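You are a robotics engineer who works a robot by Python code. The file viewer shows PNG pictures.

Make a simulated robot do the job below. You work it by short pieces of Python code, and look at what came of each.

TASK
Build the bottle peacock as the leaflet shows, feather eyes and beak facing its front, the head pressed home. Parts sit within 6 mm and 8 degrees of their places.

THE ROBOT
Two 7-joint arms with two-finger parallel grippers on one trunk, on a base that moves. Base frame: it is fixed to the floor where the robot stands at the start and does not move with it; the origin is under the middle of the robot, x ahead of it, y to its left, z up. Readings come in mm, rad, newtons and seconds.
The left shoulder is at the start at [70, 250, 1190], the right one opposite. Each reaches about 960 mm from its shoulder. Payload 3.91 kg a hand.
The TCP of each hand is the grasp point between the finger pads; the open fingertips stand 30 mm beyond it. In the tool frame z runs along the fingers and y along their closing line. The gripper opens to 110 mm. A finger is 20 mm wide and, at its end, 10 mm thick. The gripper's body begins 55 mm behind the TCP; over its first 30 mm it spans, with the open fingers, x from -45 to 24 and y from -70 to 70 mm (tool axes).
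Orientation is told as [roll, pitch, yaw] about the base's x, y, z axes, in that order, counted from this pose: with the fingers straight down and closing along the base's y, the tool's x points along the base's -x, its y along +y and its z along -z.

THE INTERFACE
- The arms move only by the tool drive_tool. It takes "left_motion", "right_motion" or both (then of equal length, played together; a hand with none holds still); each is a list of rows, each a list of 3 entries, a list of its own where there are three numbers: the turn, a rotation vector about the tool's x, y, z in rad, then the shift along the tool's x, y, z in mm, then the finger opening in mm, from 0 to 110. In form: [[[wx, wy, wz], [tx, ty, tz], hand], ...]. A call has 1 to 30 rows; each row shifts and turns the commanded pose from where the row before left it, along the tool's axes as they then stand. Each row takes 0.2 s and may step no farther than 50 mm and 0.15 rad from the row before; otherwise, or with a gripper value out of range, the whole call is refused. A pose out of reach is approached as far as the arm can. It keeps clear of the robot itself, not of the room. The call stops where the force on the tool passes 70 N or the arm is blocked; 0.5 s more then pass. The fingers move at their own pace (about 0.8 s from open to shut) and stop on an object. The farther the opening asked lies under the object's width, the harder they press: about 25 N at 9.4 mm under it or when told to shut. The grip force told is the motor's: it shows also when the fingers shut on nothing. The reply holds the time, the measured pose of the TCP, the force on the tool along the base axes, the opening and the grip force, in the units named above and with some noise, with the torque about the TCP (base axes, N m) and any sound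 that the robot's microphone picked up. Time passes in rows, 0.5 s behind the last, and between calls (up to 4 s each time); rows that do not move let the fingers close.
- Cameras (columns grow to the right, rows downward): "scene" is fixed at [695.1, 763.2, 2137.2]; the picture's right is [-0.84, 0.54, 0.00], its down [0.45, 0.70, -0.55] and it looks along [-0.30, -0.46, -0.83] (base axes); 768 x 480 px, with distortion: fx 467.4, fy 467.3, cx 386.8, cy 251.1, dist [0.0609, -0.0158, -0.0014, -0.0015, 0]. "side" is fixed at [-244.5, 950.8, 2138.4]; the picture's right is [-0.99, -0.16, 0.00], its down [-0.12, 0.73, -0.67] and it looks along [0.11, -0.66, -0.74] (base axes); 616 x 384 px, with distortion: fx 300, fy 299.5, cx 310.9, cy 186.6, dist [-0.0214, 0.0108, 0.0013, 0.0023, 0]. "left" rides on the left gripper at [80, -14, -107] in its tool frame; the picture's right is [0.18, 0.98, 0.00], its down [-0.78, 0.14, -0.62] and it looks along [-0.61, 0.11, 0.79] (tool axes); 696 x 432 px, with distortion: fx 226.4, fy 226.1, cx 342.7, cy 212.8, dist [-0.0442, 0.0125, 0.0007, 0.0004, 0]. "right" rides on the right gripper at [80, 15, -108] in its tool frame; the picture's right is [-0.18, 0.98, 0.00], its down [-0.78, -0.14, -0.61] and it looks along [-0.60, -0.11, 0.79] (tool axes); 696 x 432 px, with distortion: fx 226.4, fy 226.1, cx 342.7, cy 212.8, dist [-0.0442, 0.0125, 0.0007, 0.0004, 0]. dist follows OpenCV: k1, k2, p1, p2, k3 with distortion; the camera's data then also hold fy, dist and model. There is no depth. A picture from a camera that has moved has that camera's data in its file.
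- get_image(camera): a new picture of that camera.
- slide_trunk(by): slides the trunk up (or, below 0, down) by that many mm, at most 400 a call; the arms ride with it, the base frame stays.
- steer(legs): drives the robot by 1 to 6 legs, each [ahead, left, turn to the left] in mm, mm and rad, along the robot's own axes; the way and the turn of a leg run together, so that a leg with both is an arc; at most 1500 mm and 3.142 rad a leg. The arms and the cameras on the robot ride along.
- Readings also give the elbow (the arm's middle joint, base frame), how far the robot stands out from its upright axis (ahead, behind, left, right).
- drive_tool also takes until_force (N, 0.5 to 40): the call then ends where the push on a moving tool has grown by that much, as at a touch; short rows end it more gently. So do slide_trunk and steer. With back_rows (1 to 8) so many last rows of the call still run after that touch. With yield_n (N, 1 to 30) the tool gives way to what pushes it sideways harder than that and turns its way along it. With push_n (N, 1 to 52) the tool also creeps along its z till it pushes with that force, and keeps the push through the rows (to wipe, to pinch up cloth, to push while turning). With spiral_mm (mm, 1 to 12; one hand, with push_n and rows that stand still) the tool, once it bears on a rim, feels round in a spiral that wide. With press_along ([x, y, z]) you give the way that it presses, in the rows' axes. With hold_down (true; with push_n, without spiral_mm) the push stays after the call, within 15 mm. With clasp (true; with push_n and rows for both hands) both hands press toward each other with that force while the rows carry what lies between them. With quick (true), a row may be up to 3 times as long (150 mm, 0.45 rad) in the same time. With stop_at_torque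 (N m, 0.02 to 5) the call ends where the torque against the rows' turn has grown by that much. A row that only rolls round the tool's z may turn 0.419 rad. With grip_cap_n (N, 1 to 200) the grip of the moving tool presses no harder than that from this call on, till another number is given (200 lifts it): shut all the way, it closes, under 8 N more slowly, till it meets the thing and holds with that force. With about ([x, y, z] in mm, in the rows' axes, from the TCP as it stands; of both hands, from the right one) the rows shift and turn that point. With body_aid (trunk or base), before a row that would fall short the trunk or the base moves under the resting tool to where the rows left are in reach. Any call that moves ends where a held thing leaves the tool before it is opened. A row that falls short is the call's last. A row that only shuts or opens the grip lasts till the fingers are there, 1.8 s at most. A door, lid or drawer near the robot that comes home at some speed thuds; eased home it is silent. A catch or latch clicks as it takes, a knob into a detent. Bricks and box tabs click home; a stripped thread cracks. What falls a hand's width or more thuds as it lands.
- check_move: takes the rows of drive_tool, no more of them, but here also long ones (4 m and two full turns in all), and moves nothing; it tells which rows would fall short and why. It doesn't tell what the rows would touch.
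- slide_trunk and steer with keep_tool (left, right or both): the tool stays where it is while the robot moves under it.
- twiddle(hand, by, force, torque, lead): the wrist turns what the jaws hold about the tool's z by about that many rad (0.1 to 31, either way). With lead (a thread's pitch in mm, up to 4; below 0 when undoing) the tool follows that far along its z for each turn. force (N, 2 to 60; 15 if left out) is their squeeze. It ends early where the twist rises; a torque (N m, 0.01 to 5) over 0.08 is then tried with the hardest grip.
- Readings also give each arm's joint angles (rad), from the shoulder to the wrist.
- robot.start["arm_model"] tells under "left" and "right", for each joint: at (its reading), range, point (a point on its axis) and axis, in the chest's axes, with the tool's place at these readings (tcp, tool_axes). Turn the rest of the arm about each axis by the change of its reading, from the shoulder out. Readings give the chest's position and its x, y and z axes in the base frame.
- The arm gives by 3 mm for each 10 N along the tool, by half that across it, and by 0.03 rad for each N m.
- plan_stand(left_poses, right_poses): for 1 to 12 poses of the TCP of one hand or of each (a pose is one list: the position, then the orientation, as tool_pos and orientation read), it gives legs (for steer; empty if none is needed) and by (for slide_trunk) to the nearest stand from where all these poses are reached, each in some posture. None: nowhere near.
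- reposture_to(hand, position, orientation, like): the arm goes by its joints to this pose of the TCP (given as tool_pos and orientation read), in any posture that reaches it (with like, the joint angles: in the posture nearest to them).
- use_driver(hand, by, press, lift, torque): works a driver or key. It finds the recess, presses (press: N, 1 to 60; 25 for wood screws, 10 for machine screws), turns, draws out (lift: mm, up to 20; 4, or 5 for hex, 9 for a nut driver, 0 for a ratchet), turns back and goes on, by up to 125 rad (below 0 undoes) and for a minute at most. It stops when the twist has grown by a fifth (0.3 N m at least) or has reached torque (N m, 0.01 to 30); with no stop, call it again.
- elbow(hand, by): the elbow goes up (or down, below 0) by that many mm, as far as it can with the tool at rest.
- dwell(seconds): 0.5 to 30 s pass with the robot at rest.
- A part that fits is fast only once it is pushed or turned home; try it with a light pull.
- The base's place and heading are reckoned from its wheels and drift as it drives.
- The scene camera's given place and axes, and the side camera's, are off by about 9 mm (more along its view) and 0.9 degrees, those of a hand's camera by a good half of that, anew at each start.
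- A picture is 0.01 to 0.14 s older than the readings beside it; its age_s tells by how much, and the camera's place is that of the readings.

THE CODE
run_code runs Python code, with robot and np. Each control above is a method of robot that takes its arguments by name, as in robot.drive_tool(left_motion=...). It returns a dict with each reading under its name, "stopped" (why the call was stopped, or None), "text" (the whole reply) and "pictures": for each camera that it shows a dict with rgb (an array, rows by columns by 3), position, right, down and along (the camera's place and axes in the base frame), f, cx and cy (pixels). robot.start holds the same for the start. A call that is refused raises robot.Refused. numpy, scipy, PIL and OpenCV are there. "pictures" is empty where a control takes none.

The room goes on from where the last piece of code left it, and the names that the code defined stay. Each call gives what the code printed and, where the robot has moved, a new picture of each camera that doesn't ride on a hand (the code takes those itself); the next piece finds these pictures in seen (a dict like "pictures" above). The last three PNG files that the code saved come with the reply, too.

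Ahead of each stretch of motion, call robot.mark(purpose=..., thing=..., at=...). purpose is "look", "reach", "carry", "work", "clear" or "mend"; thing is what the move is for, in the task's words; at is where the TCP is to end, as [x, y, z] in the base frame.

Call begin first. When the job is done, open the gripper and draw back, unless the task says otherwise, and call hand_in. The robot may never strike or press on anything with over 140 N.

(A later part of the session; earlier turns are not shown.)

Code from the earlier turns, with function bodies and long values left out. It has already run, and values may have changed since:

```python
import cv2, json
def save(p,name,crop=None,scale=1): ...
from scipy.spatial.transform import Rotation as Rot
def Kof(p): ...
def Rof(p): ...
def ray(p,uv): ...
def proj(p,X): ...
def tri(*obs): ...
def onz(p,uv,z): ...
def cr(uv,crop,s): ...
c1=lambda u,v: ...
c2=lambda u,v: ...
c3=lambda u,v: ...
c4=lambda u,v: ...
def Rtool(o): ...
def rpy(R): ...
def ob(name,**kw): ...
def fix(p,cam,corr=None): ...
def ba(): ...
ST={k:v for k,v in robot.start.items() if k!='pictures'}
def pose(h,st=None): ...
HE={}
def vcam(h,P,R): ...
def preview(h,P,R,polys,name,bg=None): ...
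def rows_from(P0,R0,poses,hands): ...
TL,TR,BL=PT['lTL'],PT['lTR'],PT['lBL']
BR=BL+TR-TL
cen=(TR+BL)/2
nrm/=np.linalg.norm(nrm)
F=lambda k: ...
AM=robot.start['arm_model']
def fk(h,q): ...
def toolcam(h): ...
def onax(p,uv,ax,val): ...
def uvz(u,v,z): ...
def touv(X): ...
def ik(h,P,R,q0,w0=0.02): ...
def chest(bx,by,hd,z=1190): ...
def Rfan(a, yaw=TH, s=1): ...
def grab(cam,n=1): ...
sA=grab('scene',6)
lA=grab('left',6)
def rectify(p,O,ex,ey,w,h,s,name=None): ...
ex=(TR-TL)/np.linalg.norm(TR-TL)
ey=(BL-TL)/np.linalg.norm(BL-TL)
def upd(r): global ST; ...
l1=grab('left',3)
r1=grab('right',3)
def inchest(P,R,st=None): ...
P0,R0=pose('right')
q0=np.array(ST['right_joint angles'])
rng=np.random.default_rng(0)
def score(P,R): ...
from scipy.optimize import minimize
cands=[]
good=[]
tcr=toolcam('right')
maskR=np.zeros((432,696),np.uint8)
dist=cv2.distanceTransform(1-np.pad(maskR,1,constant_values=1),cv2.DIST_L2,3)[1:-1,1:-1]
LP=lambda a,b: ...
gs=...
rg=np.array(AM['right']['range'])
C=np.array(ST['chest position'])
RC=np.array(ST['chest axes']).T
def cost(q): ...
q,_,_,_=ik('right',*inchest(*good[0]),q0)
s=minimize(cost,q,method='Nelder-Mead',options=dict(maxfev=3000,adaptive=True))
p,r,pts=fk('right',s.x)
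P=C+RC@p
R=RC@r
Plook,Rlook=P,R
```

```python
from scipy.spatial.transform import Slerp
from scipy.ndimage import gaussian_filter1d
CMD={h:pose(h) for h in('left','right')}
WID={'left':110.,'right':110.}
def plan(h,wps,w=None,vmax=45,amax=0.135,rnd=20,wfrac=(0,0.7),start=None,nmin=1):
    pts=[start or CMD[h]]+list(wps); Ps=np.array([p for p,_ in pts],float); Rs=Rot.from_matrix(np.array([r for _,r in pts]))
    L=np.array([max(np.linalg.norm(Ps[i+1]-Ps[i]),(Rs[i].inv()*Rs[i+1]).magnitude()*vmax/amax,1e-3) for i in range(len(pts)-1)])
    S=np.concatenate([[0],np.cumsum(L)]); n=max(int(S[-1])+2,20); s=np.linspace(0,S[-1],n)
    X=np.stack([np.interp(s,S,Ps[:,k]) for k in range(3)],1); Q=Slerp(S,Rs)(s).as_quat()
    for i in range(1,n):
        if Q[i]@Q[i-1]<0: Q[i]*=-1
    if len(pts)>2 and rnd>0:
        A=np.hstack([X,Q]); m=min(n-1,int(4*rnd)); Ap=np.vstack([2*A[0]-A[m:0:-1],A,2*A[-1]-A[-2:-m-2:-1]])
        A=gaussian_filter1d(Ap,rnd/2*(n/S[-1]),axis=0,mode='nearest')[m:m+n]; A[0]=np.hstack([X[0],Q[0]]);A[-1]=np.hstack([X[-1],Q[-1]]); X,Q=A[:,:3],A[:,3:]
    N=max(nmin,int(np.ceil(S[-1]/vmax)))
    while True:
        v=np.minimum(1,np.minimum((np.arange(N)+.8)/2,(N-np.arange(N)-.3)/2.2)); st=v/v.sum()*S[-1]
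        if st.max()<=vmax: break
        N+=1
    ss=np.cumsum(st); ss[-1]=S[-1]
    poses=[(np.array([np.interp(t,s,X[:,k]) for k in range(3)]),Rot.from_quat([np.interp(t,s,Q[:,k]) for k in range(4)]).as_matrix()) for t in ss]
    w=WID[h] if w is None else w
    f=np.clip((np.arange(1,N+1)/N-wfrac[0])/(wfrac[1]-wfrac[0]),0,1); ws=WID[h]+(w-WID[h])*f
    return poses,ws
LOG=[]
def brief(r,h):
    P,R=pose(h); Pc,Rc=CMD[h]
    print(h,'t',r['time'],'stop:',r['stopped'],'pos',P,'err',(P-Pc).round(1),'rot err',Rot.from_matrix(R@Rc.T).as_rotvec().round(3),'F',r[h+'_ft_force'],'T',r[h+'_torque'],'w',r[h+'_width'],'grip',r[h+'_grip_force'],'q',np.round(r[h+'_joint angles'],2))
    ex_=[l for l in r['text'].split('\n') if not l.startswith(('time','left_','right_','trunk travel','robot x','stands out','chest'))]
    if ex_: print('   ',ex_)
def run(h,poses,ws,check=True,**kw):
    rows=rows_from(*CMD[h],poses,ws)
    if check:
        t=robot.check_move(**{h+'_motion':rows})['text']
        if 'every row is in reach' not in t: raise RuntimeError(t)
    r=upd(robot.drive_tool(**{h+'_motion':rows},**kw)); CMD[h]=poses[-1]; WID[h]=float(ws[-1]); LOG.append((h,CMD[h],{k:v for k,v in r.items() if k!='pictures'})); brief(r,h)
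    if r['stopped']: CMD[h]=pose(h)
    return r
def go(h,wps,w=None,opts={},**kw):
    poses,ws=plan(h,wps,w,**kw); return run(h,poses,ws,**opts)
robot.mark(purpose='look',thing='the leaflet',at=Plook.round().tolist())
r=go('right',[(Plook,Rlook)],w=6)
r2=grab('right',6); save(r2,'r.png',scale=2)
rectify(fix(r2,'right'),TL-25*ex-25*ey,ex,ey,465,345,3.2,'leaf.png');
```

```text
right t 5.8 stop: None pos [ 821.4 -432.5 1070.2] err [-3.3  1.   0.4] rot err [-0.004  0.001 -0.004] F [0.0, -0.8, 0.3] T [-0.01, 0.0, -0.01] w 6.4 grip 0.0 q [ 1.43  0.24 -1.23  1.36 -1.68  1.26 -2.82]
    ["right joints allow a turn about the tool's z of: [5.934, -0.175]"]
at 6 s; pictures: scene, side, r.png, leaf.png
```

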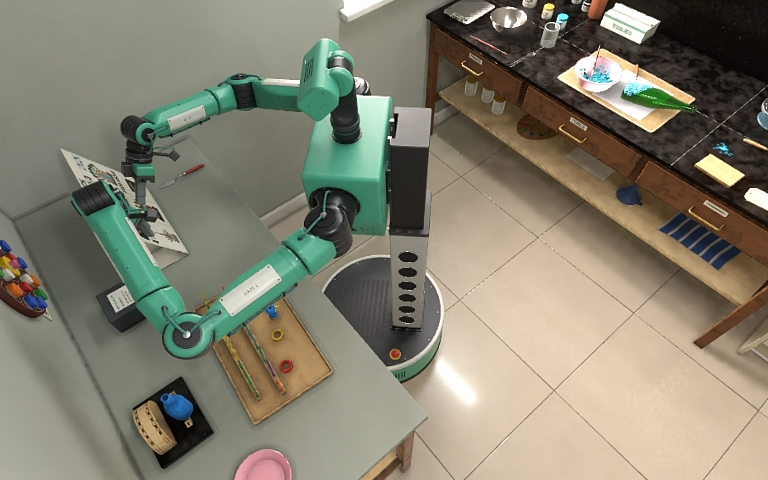

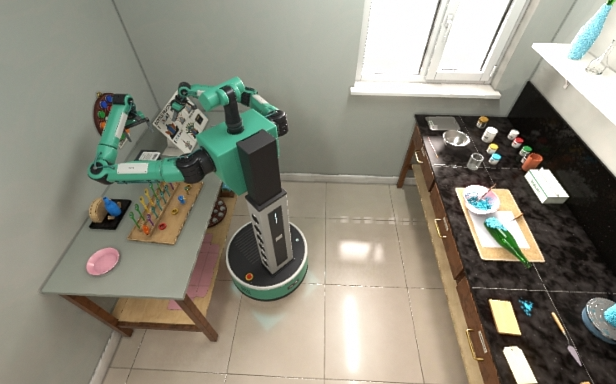

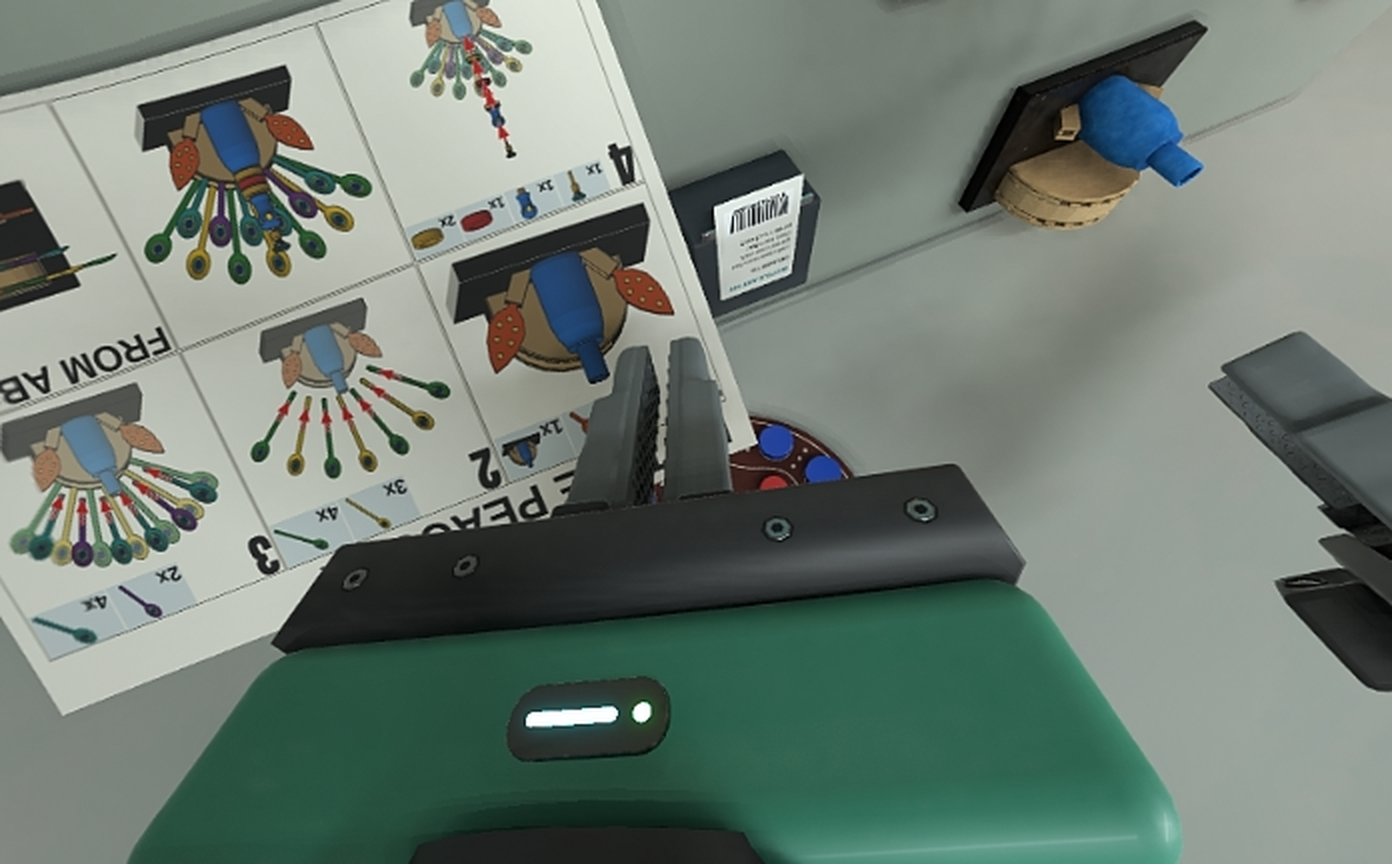

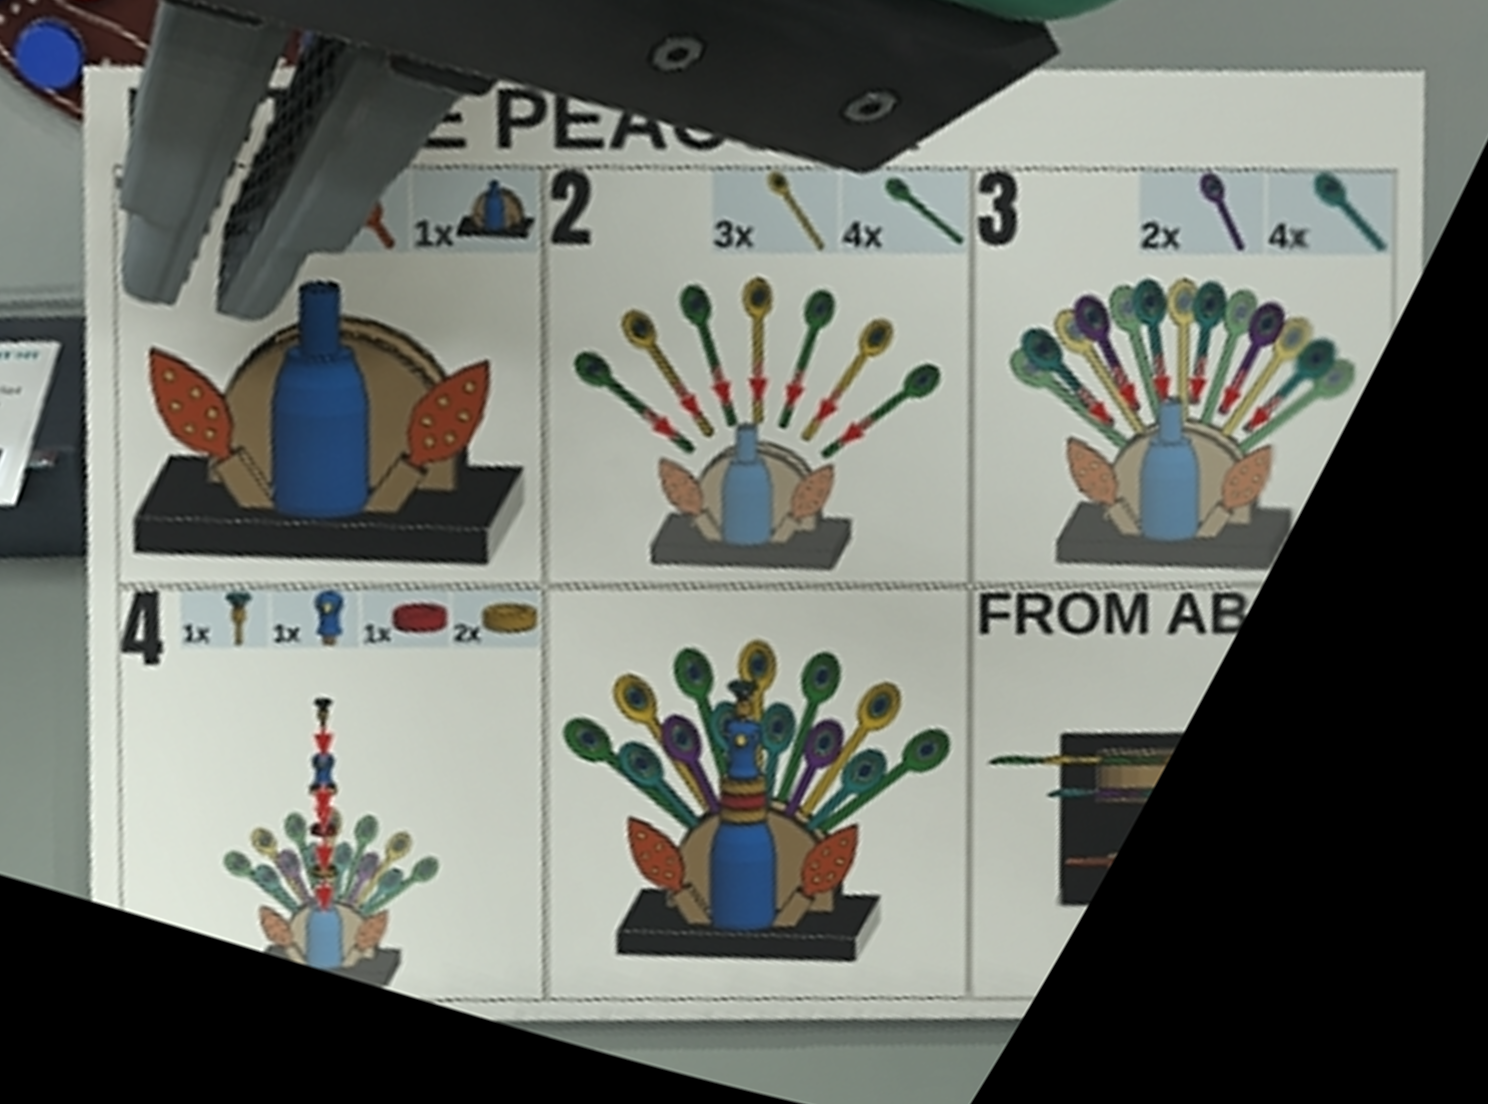

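```python
rectify(fix(r2,'right'),TL+145*ex+165*ey,ex,ey,135,120,9,'a.png');
rectify(fix(r2,'right'),TL+5*ex+55*ey,ex,ey,140,240,6,'b.png');
save(r2,'c.png',crop=(470,0,620,125),scale=9)
```

```text
at 6 s; pictures: a.png, b.png, c.png
```

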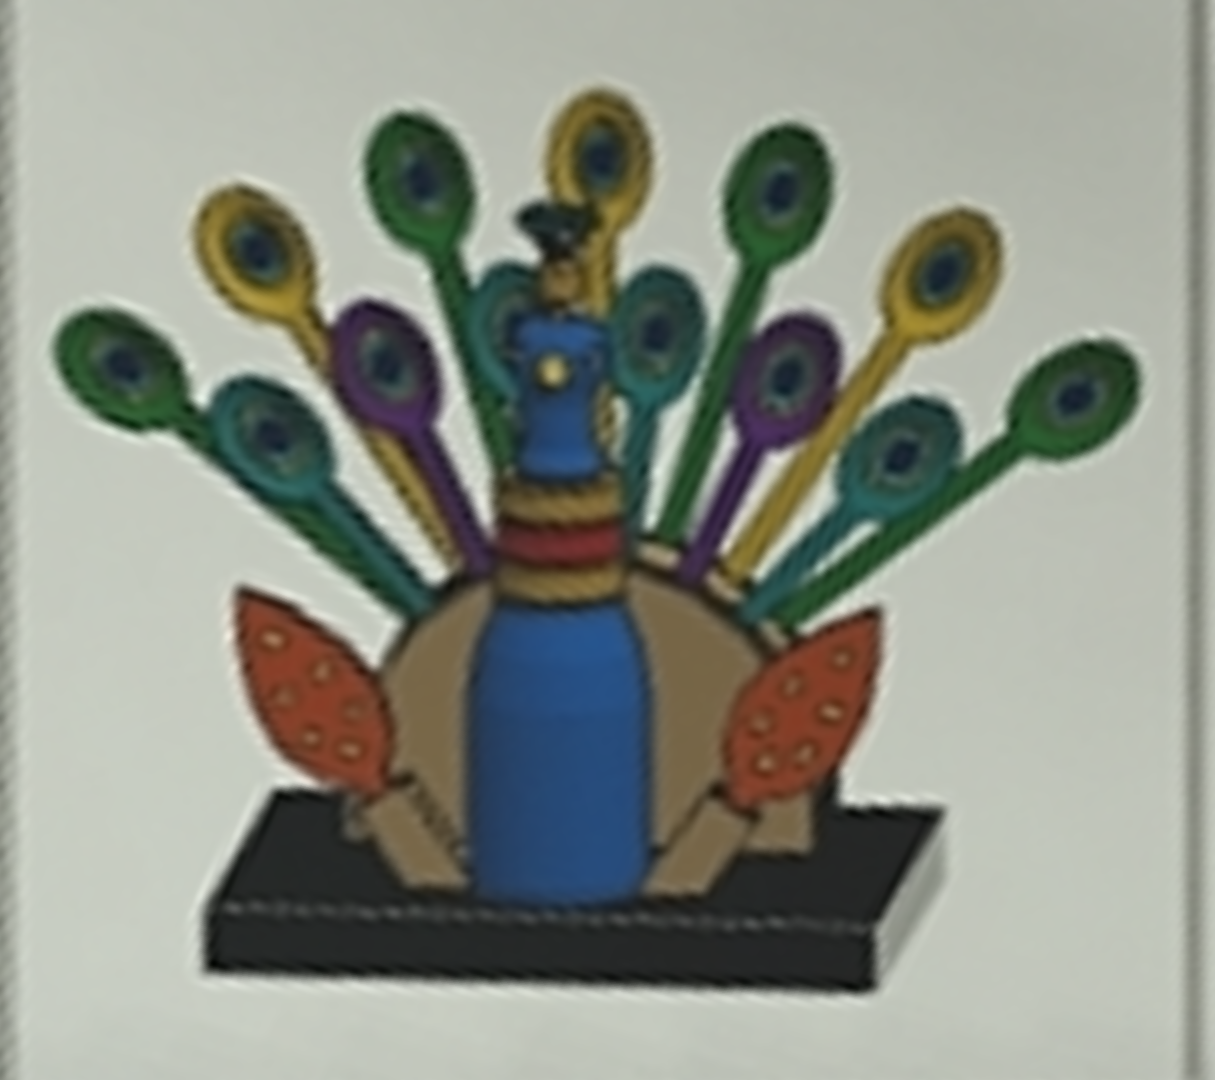

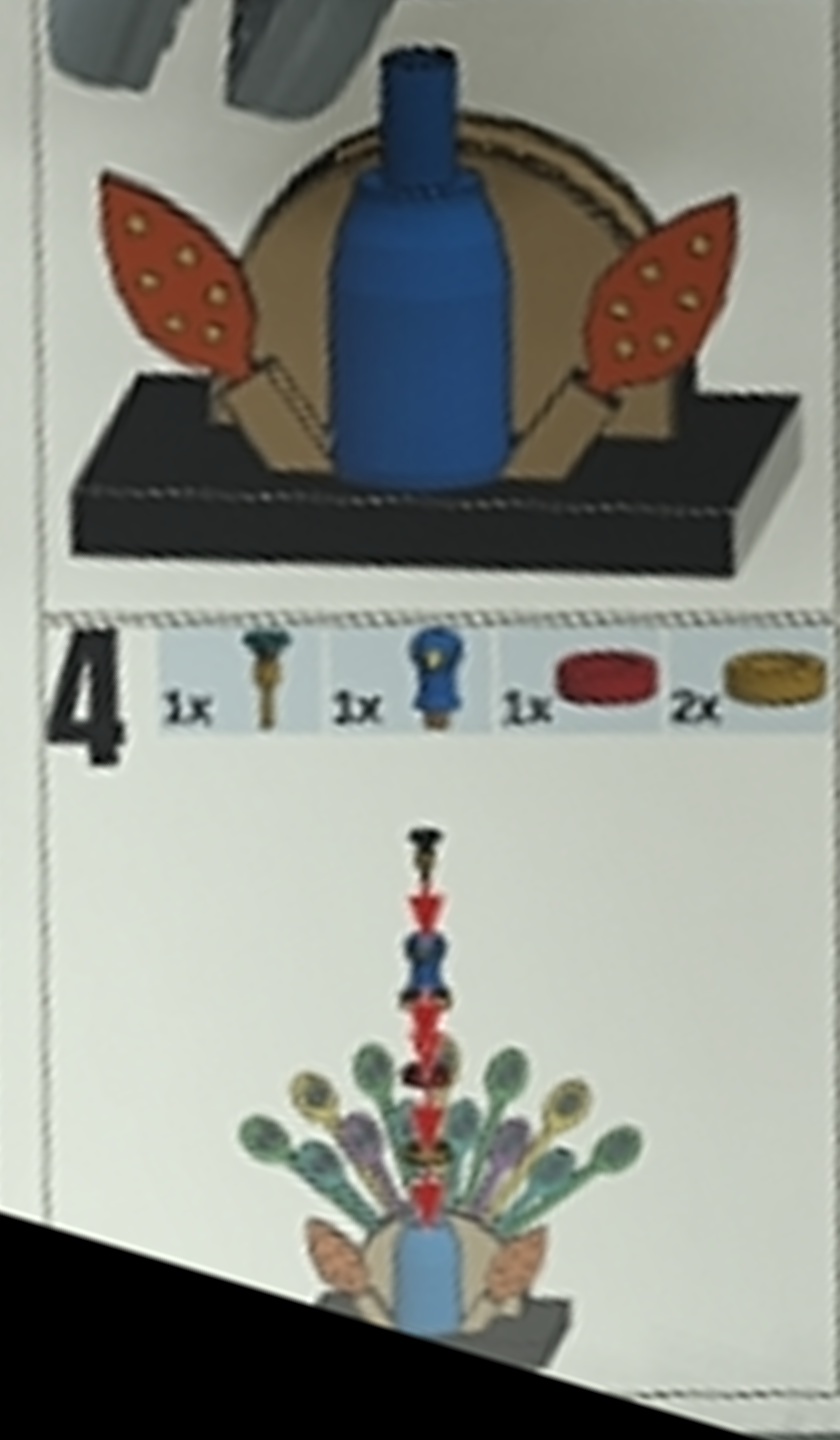

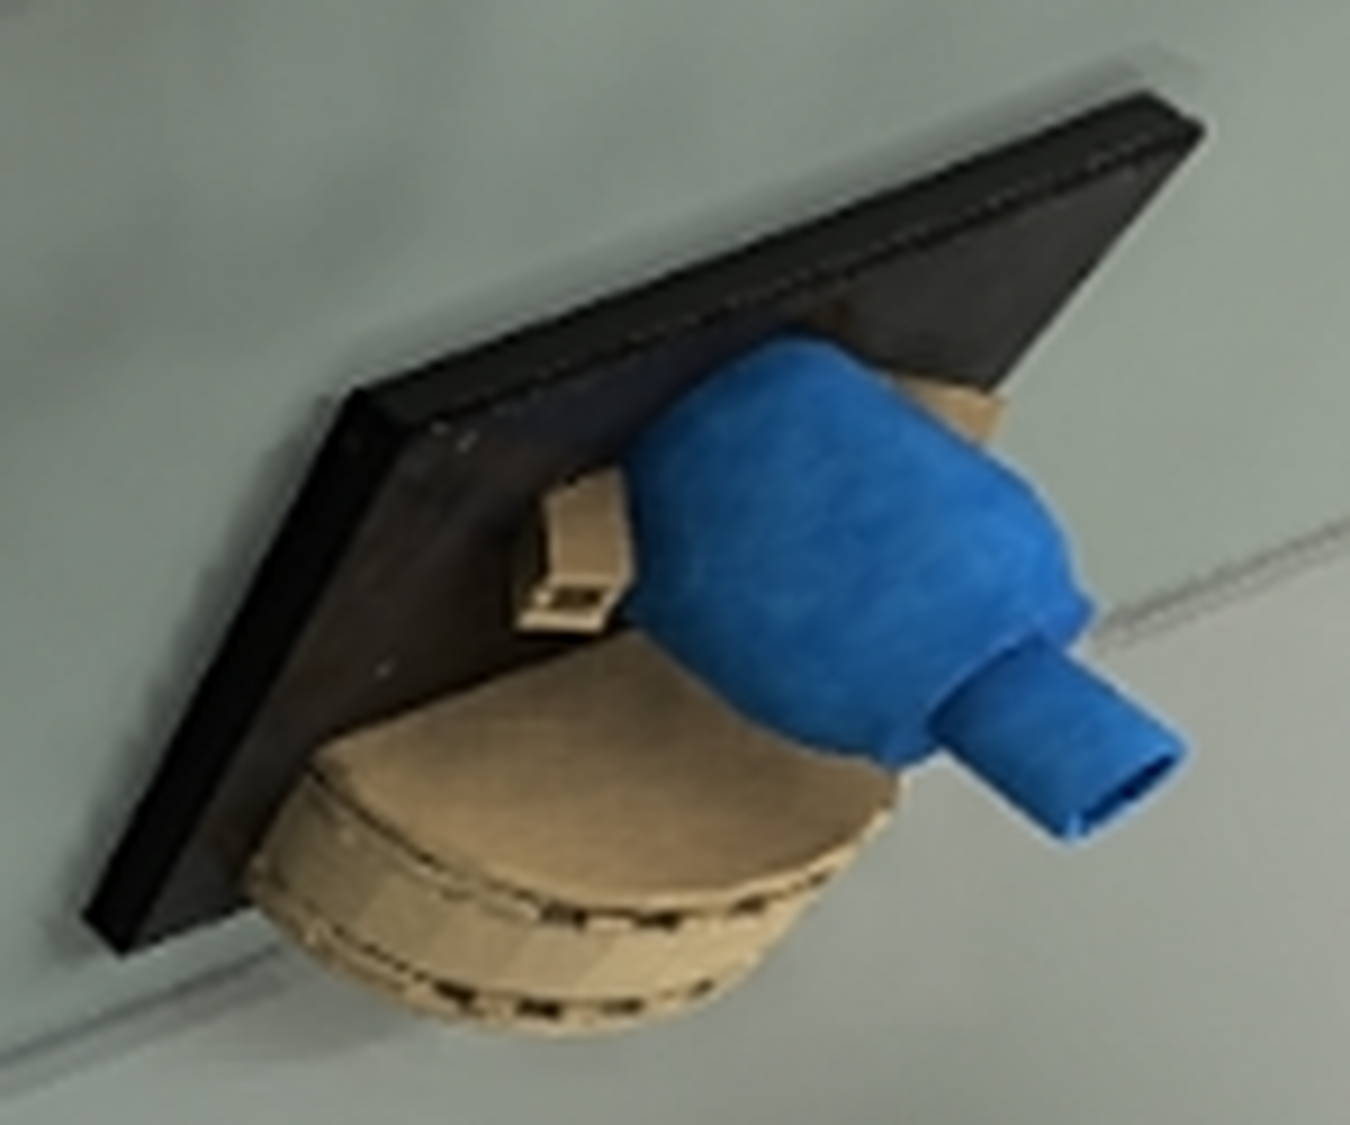

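```python
sd2=grab('side',6); sc2=grab('scene',6)
save(l1,'a.png',crop=(450,10,610,160),scale=8)
save(r1,'b.png',crop=(510,0,696,145),scale=7)
save(sd2,'c.png',crop=(85,160,210,250),scale=11)
```

```text
at 6 s; pictures: a.png, b.png, c.png
```

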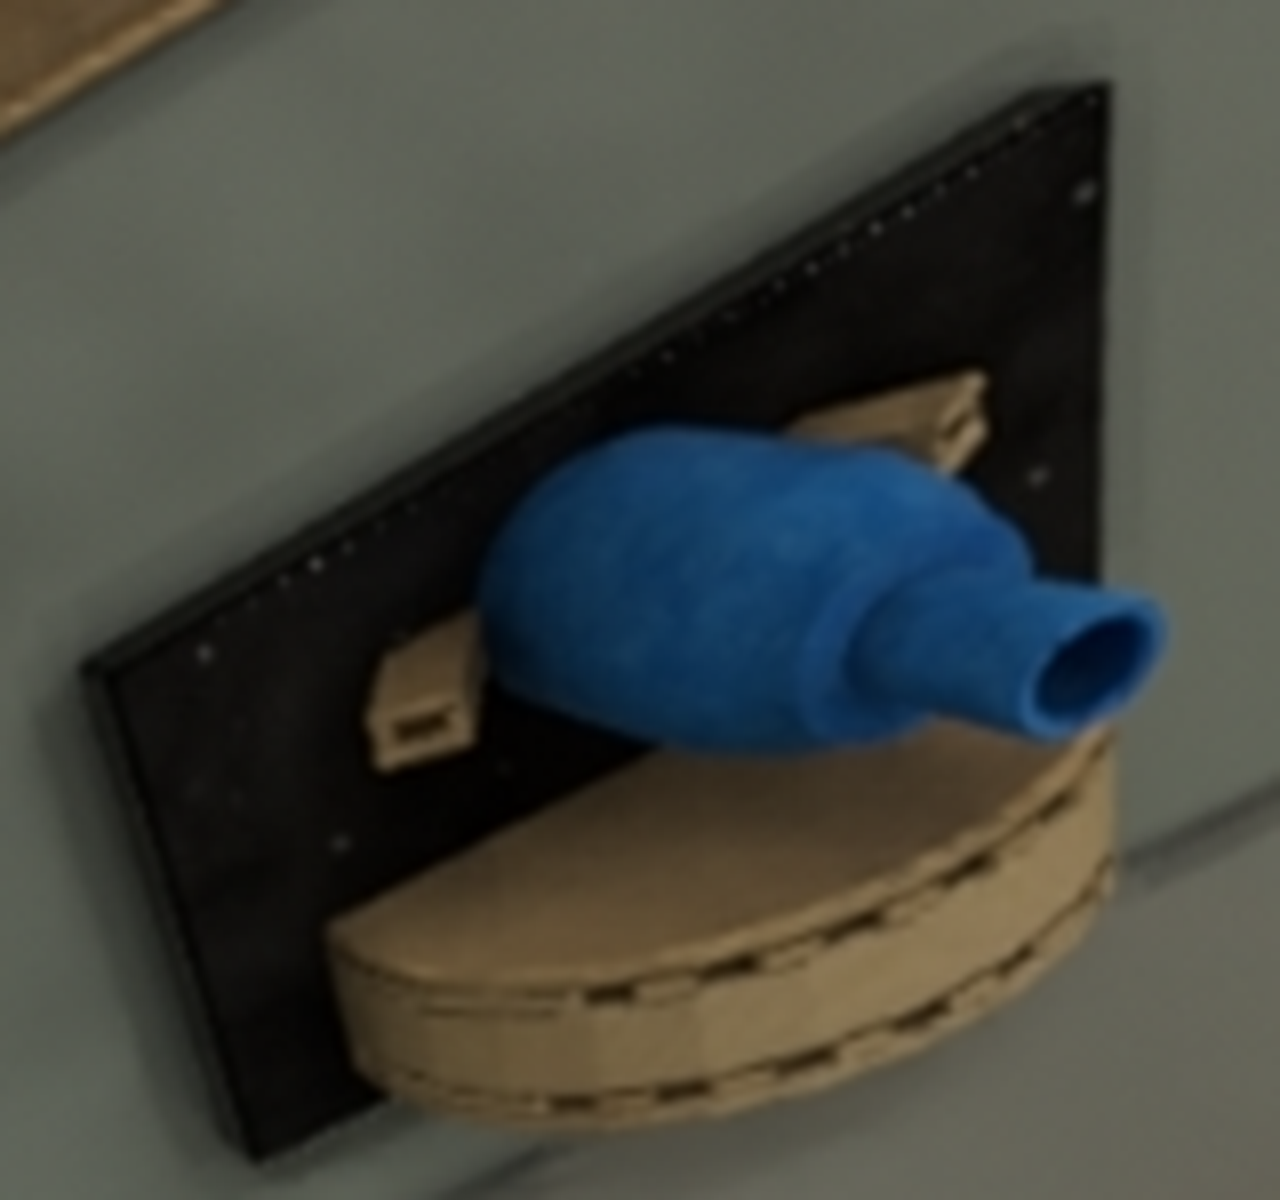

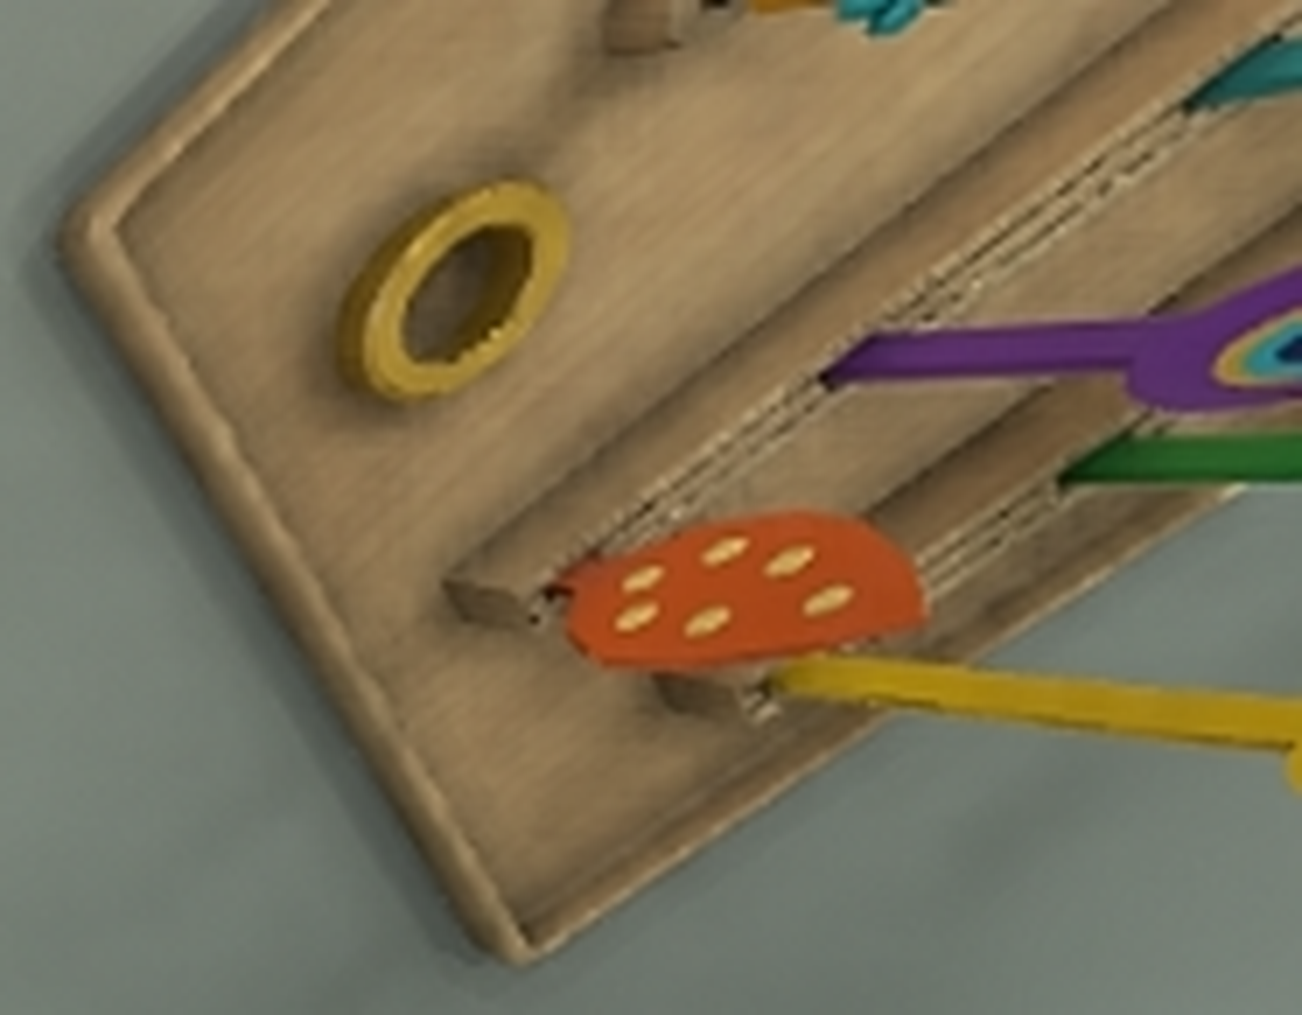

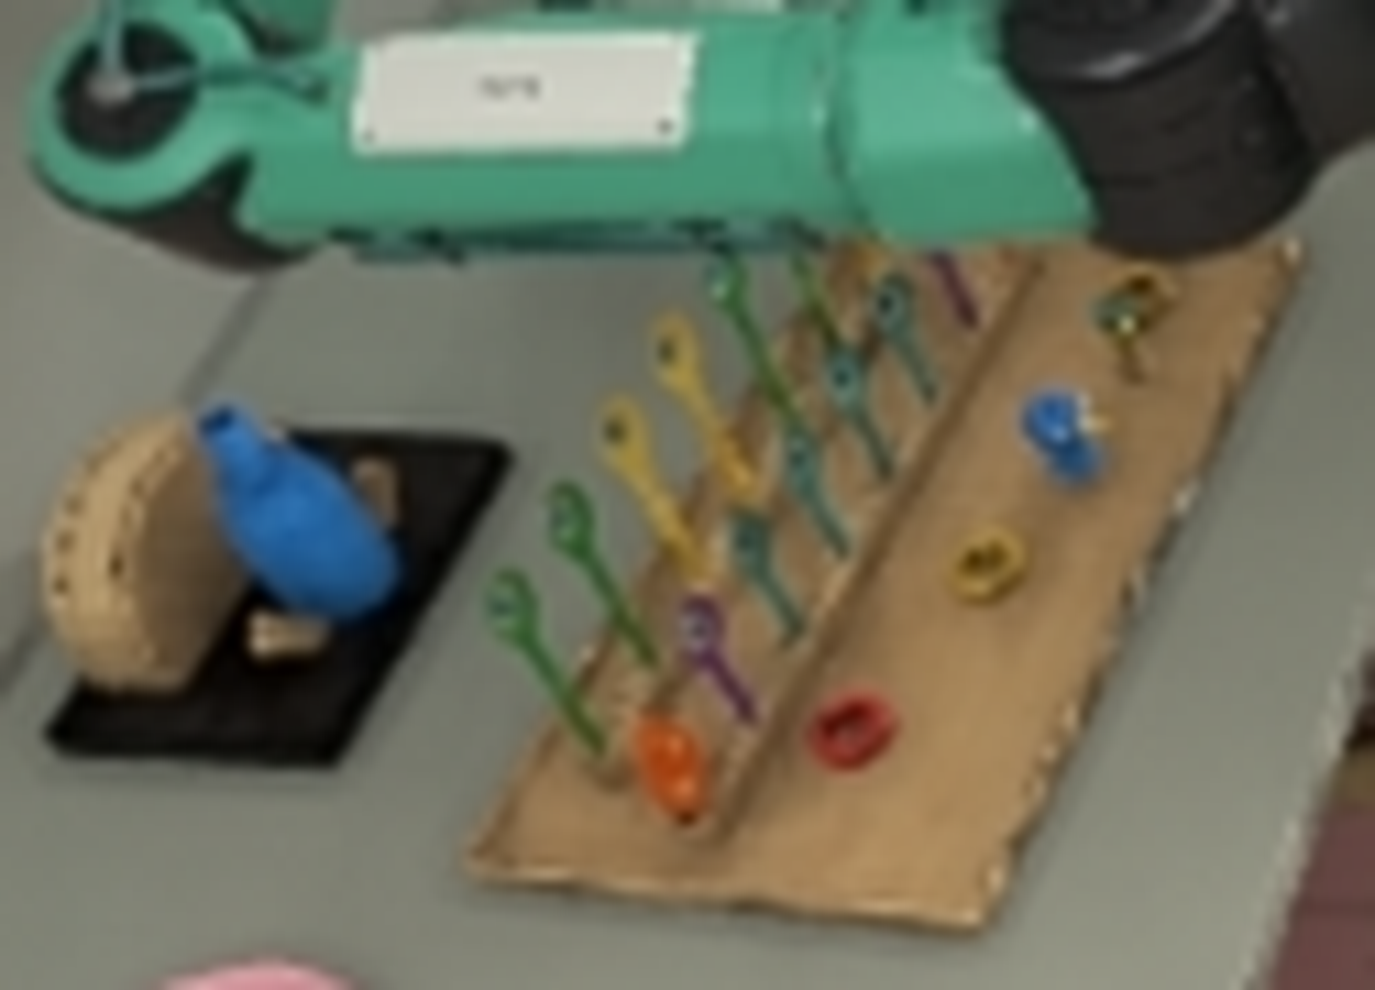

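```python
save(sA,'a.png',crop=(185,262,345,430),scale=8)
save(lA,'b.png',crop=(80,95,200,230),scale=10)
save(lA,'c.png',crop=(190,110,320,245),scale=10)
```

```text
at 6 s; pictures: a.png, b.png, c.png
```

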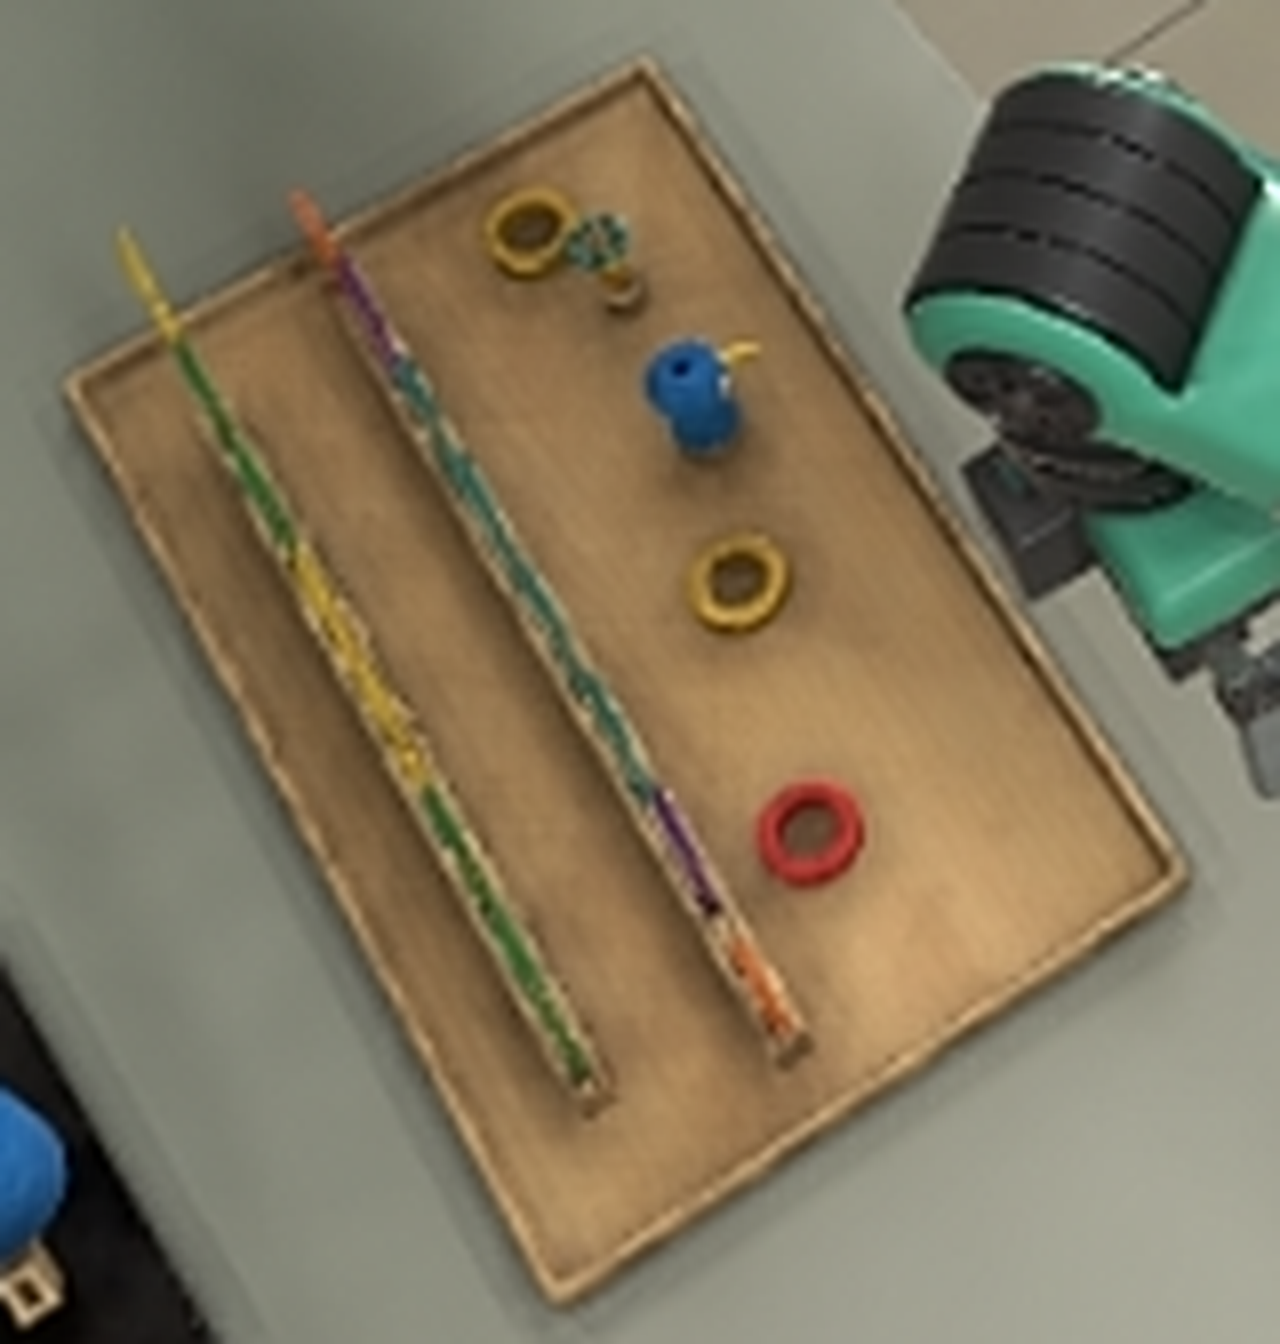

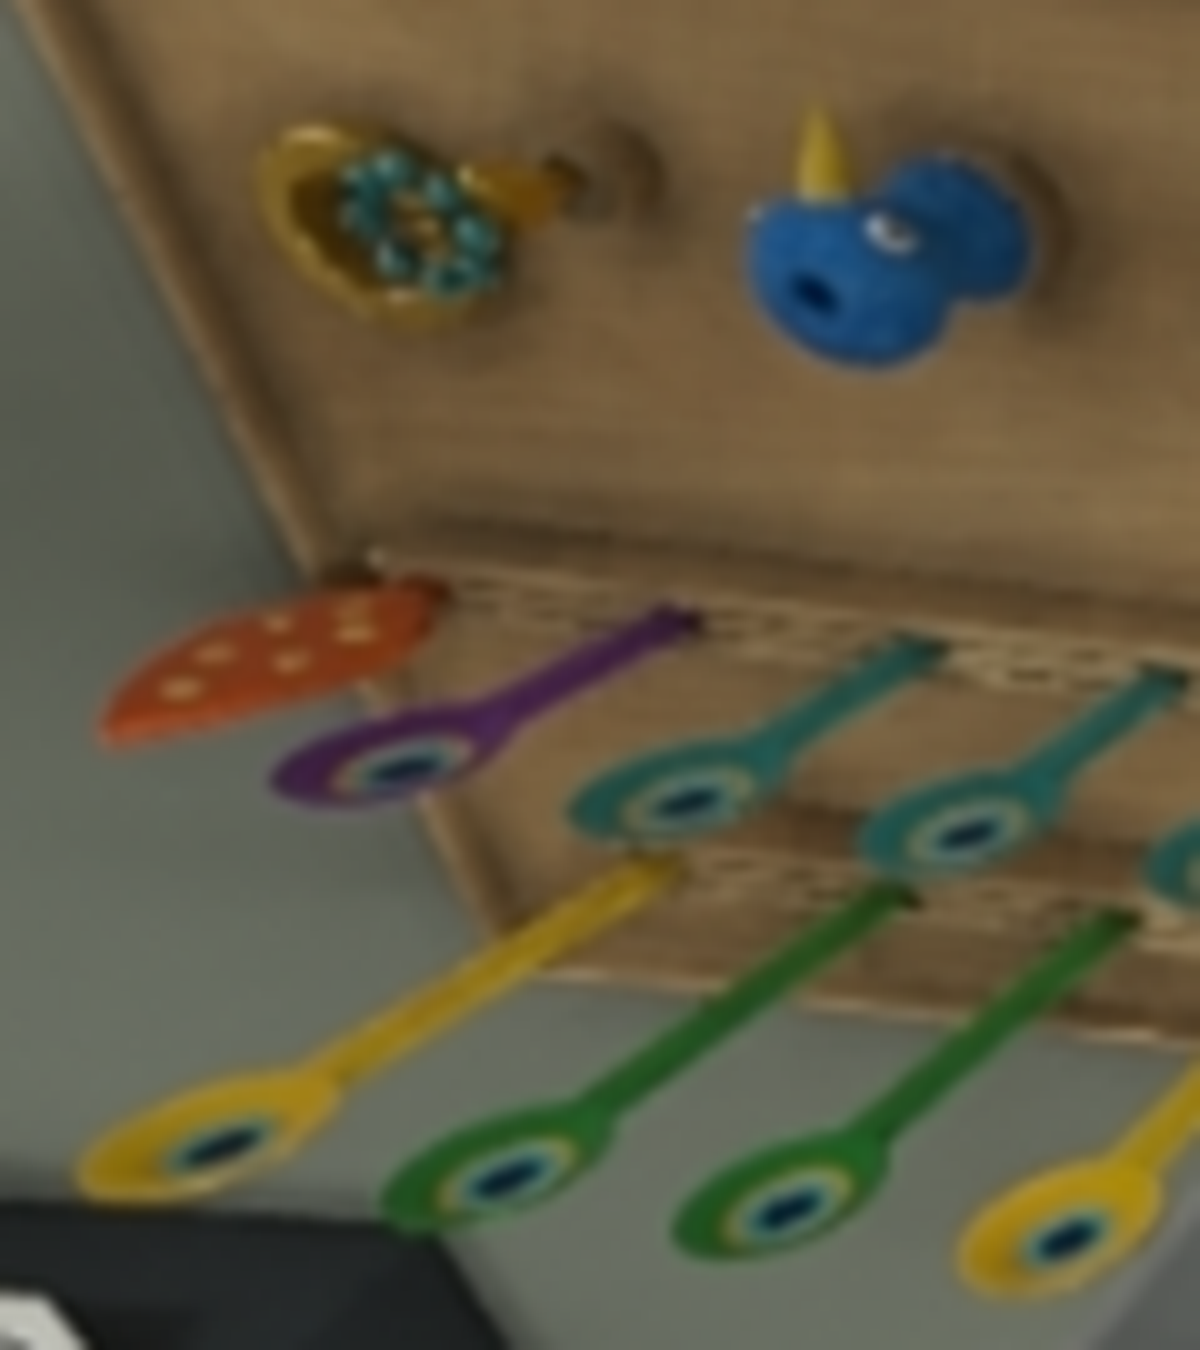

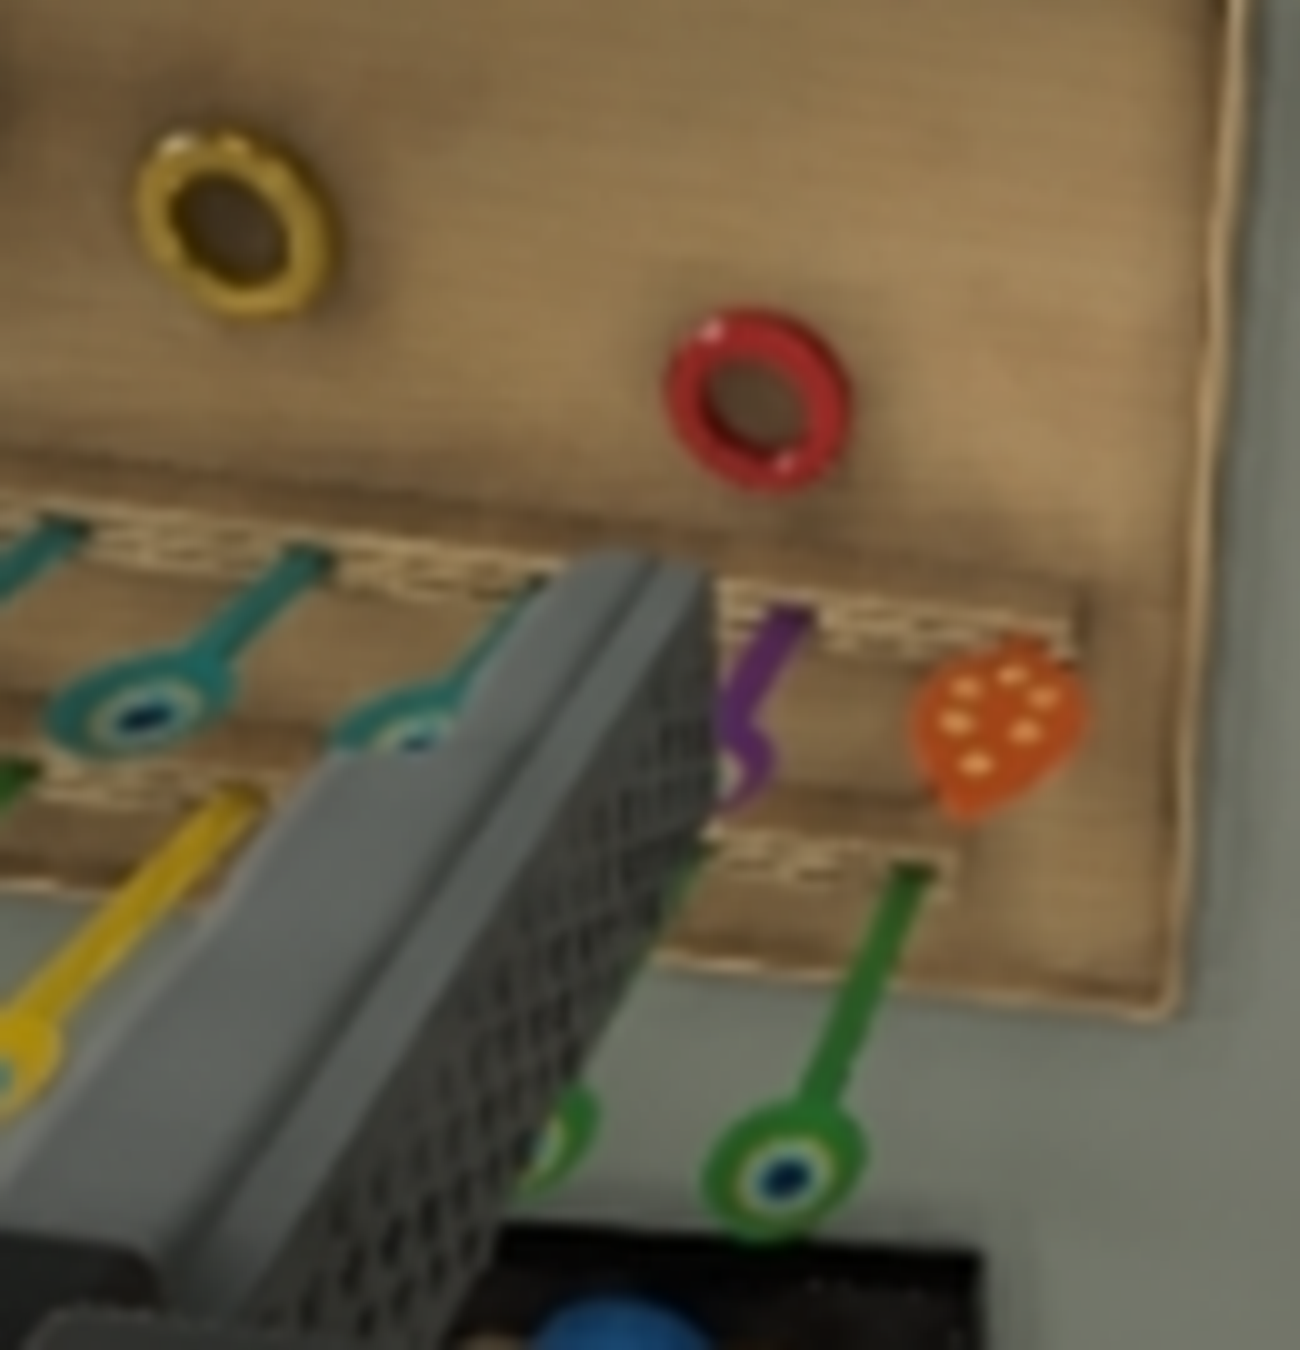

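```python
save(lA,'a.png',crop=(140,150,510,340),scale=4)
save(r1,'b.png',crop=(130,145,530,340),scale=4)
save(l1,'c.png',crop=(280,0,500,110),scale=6)
```

```text
at 6 s; pictures: a.png, b.png, c.png
```

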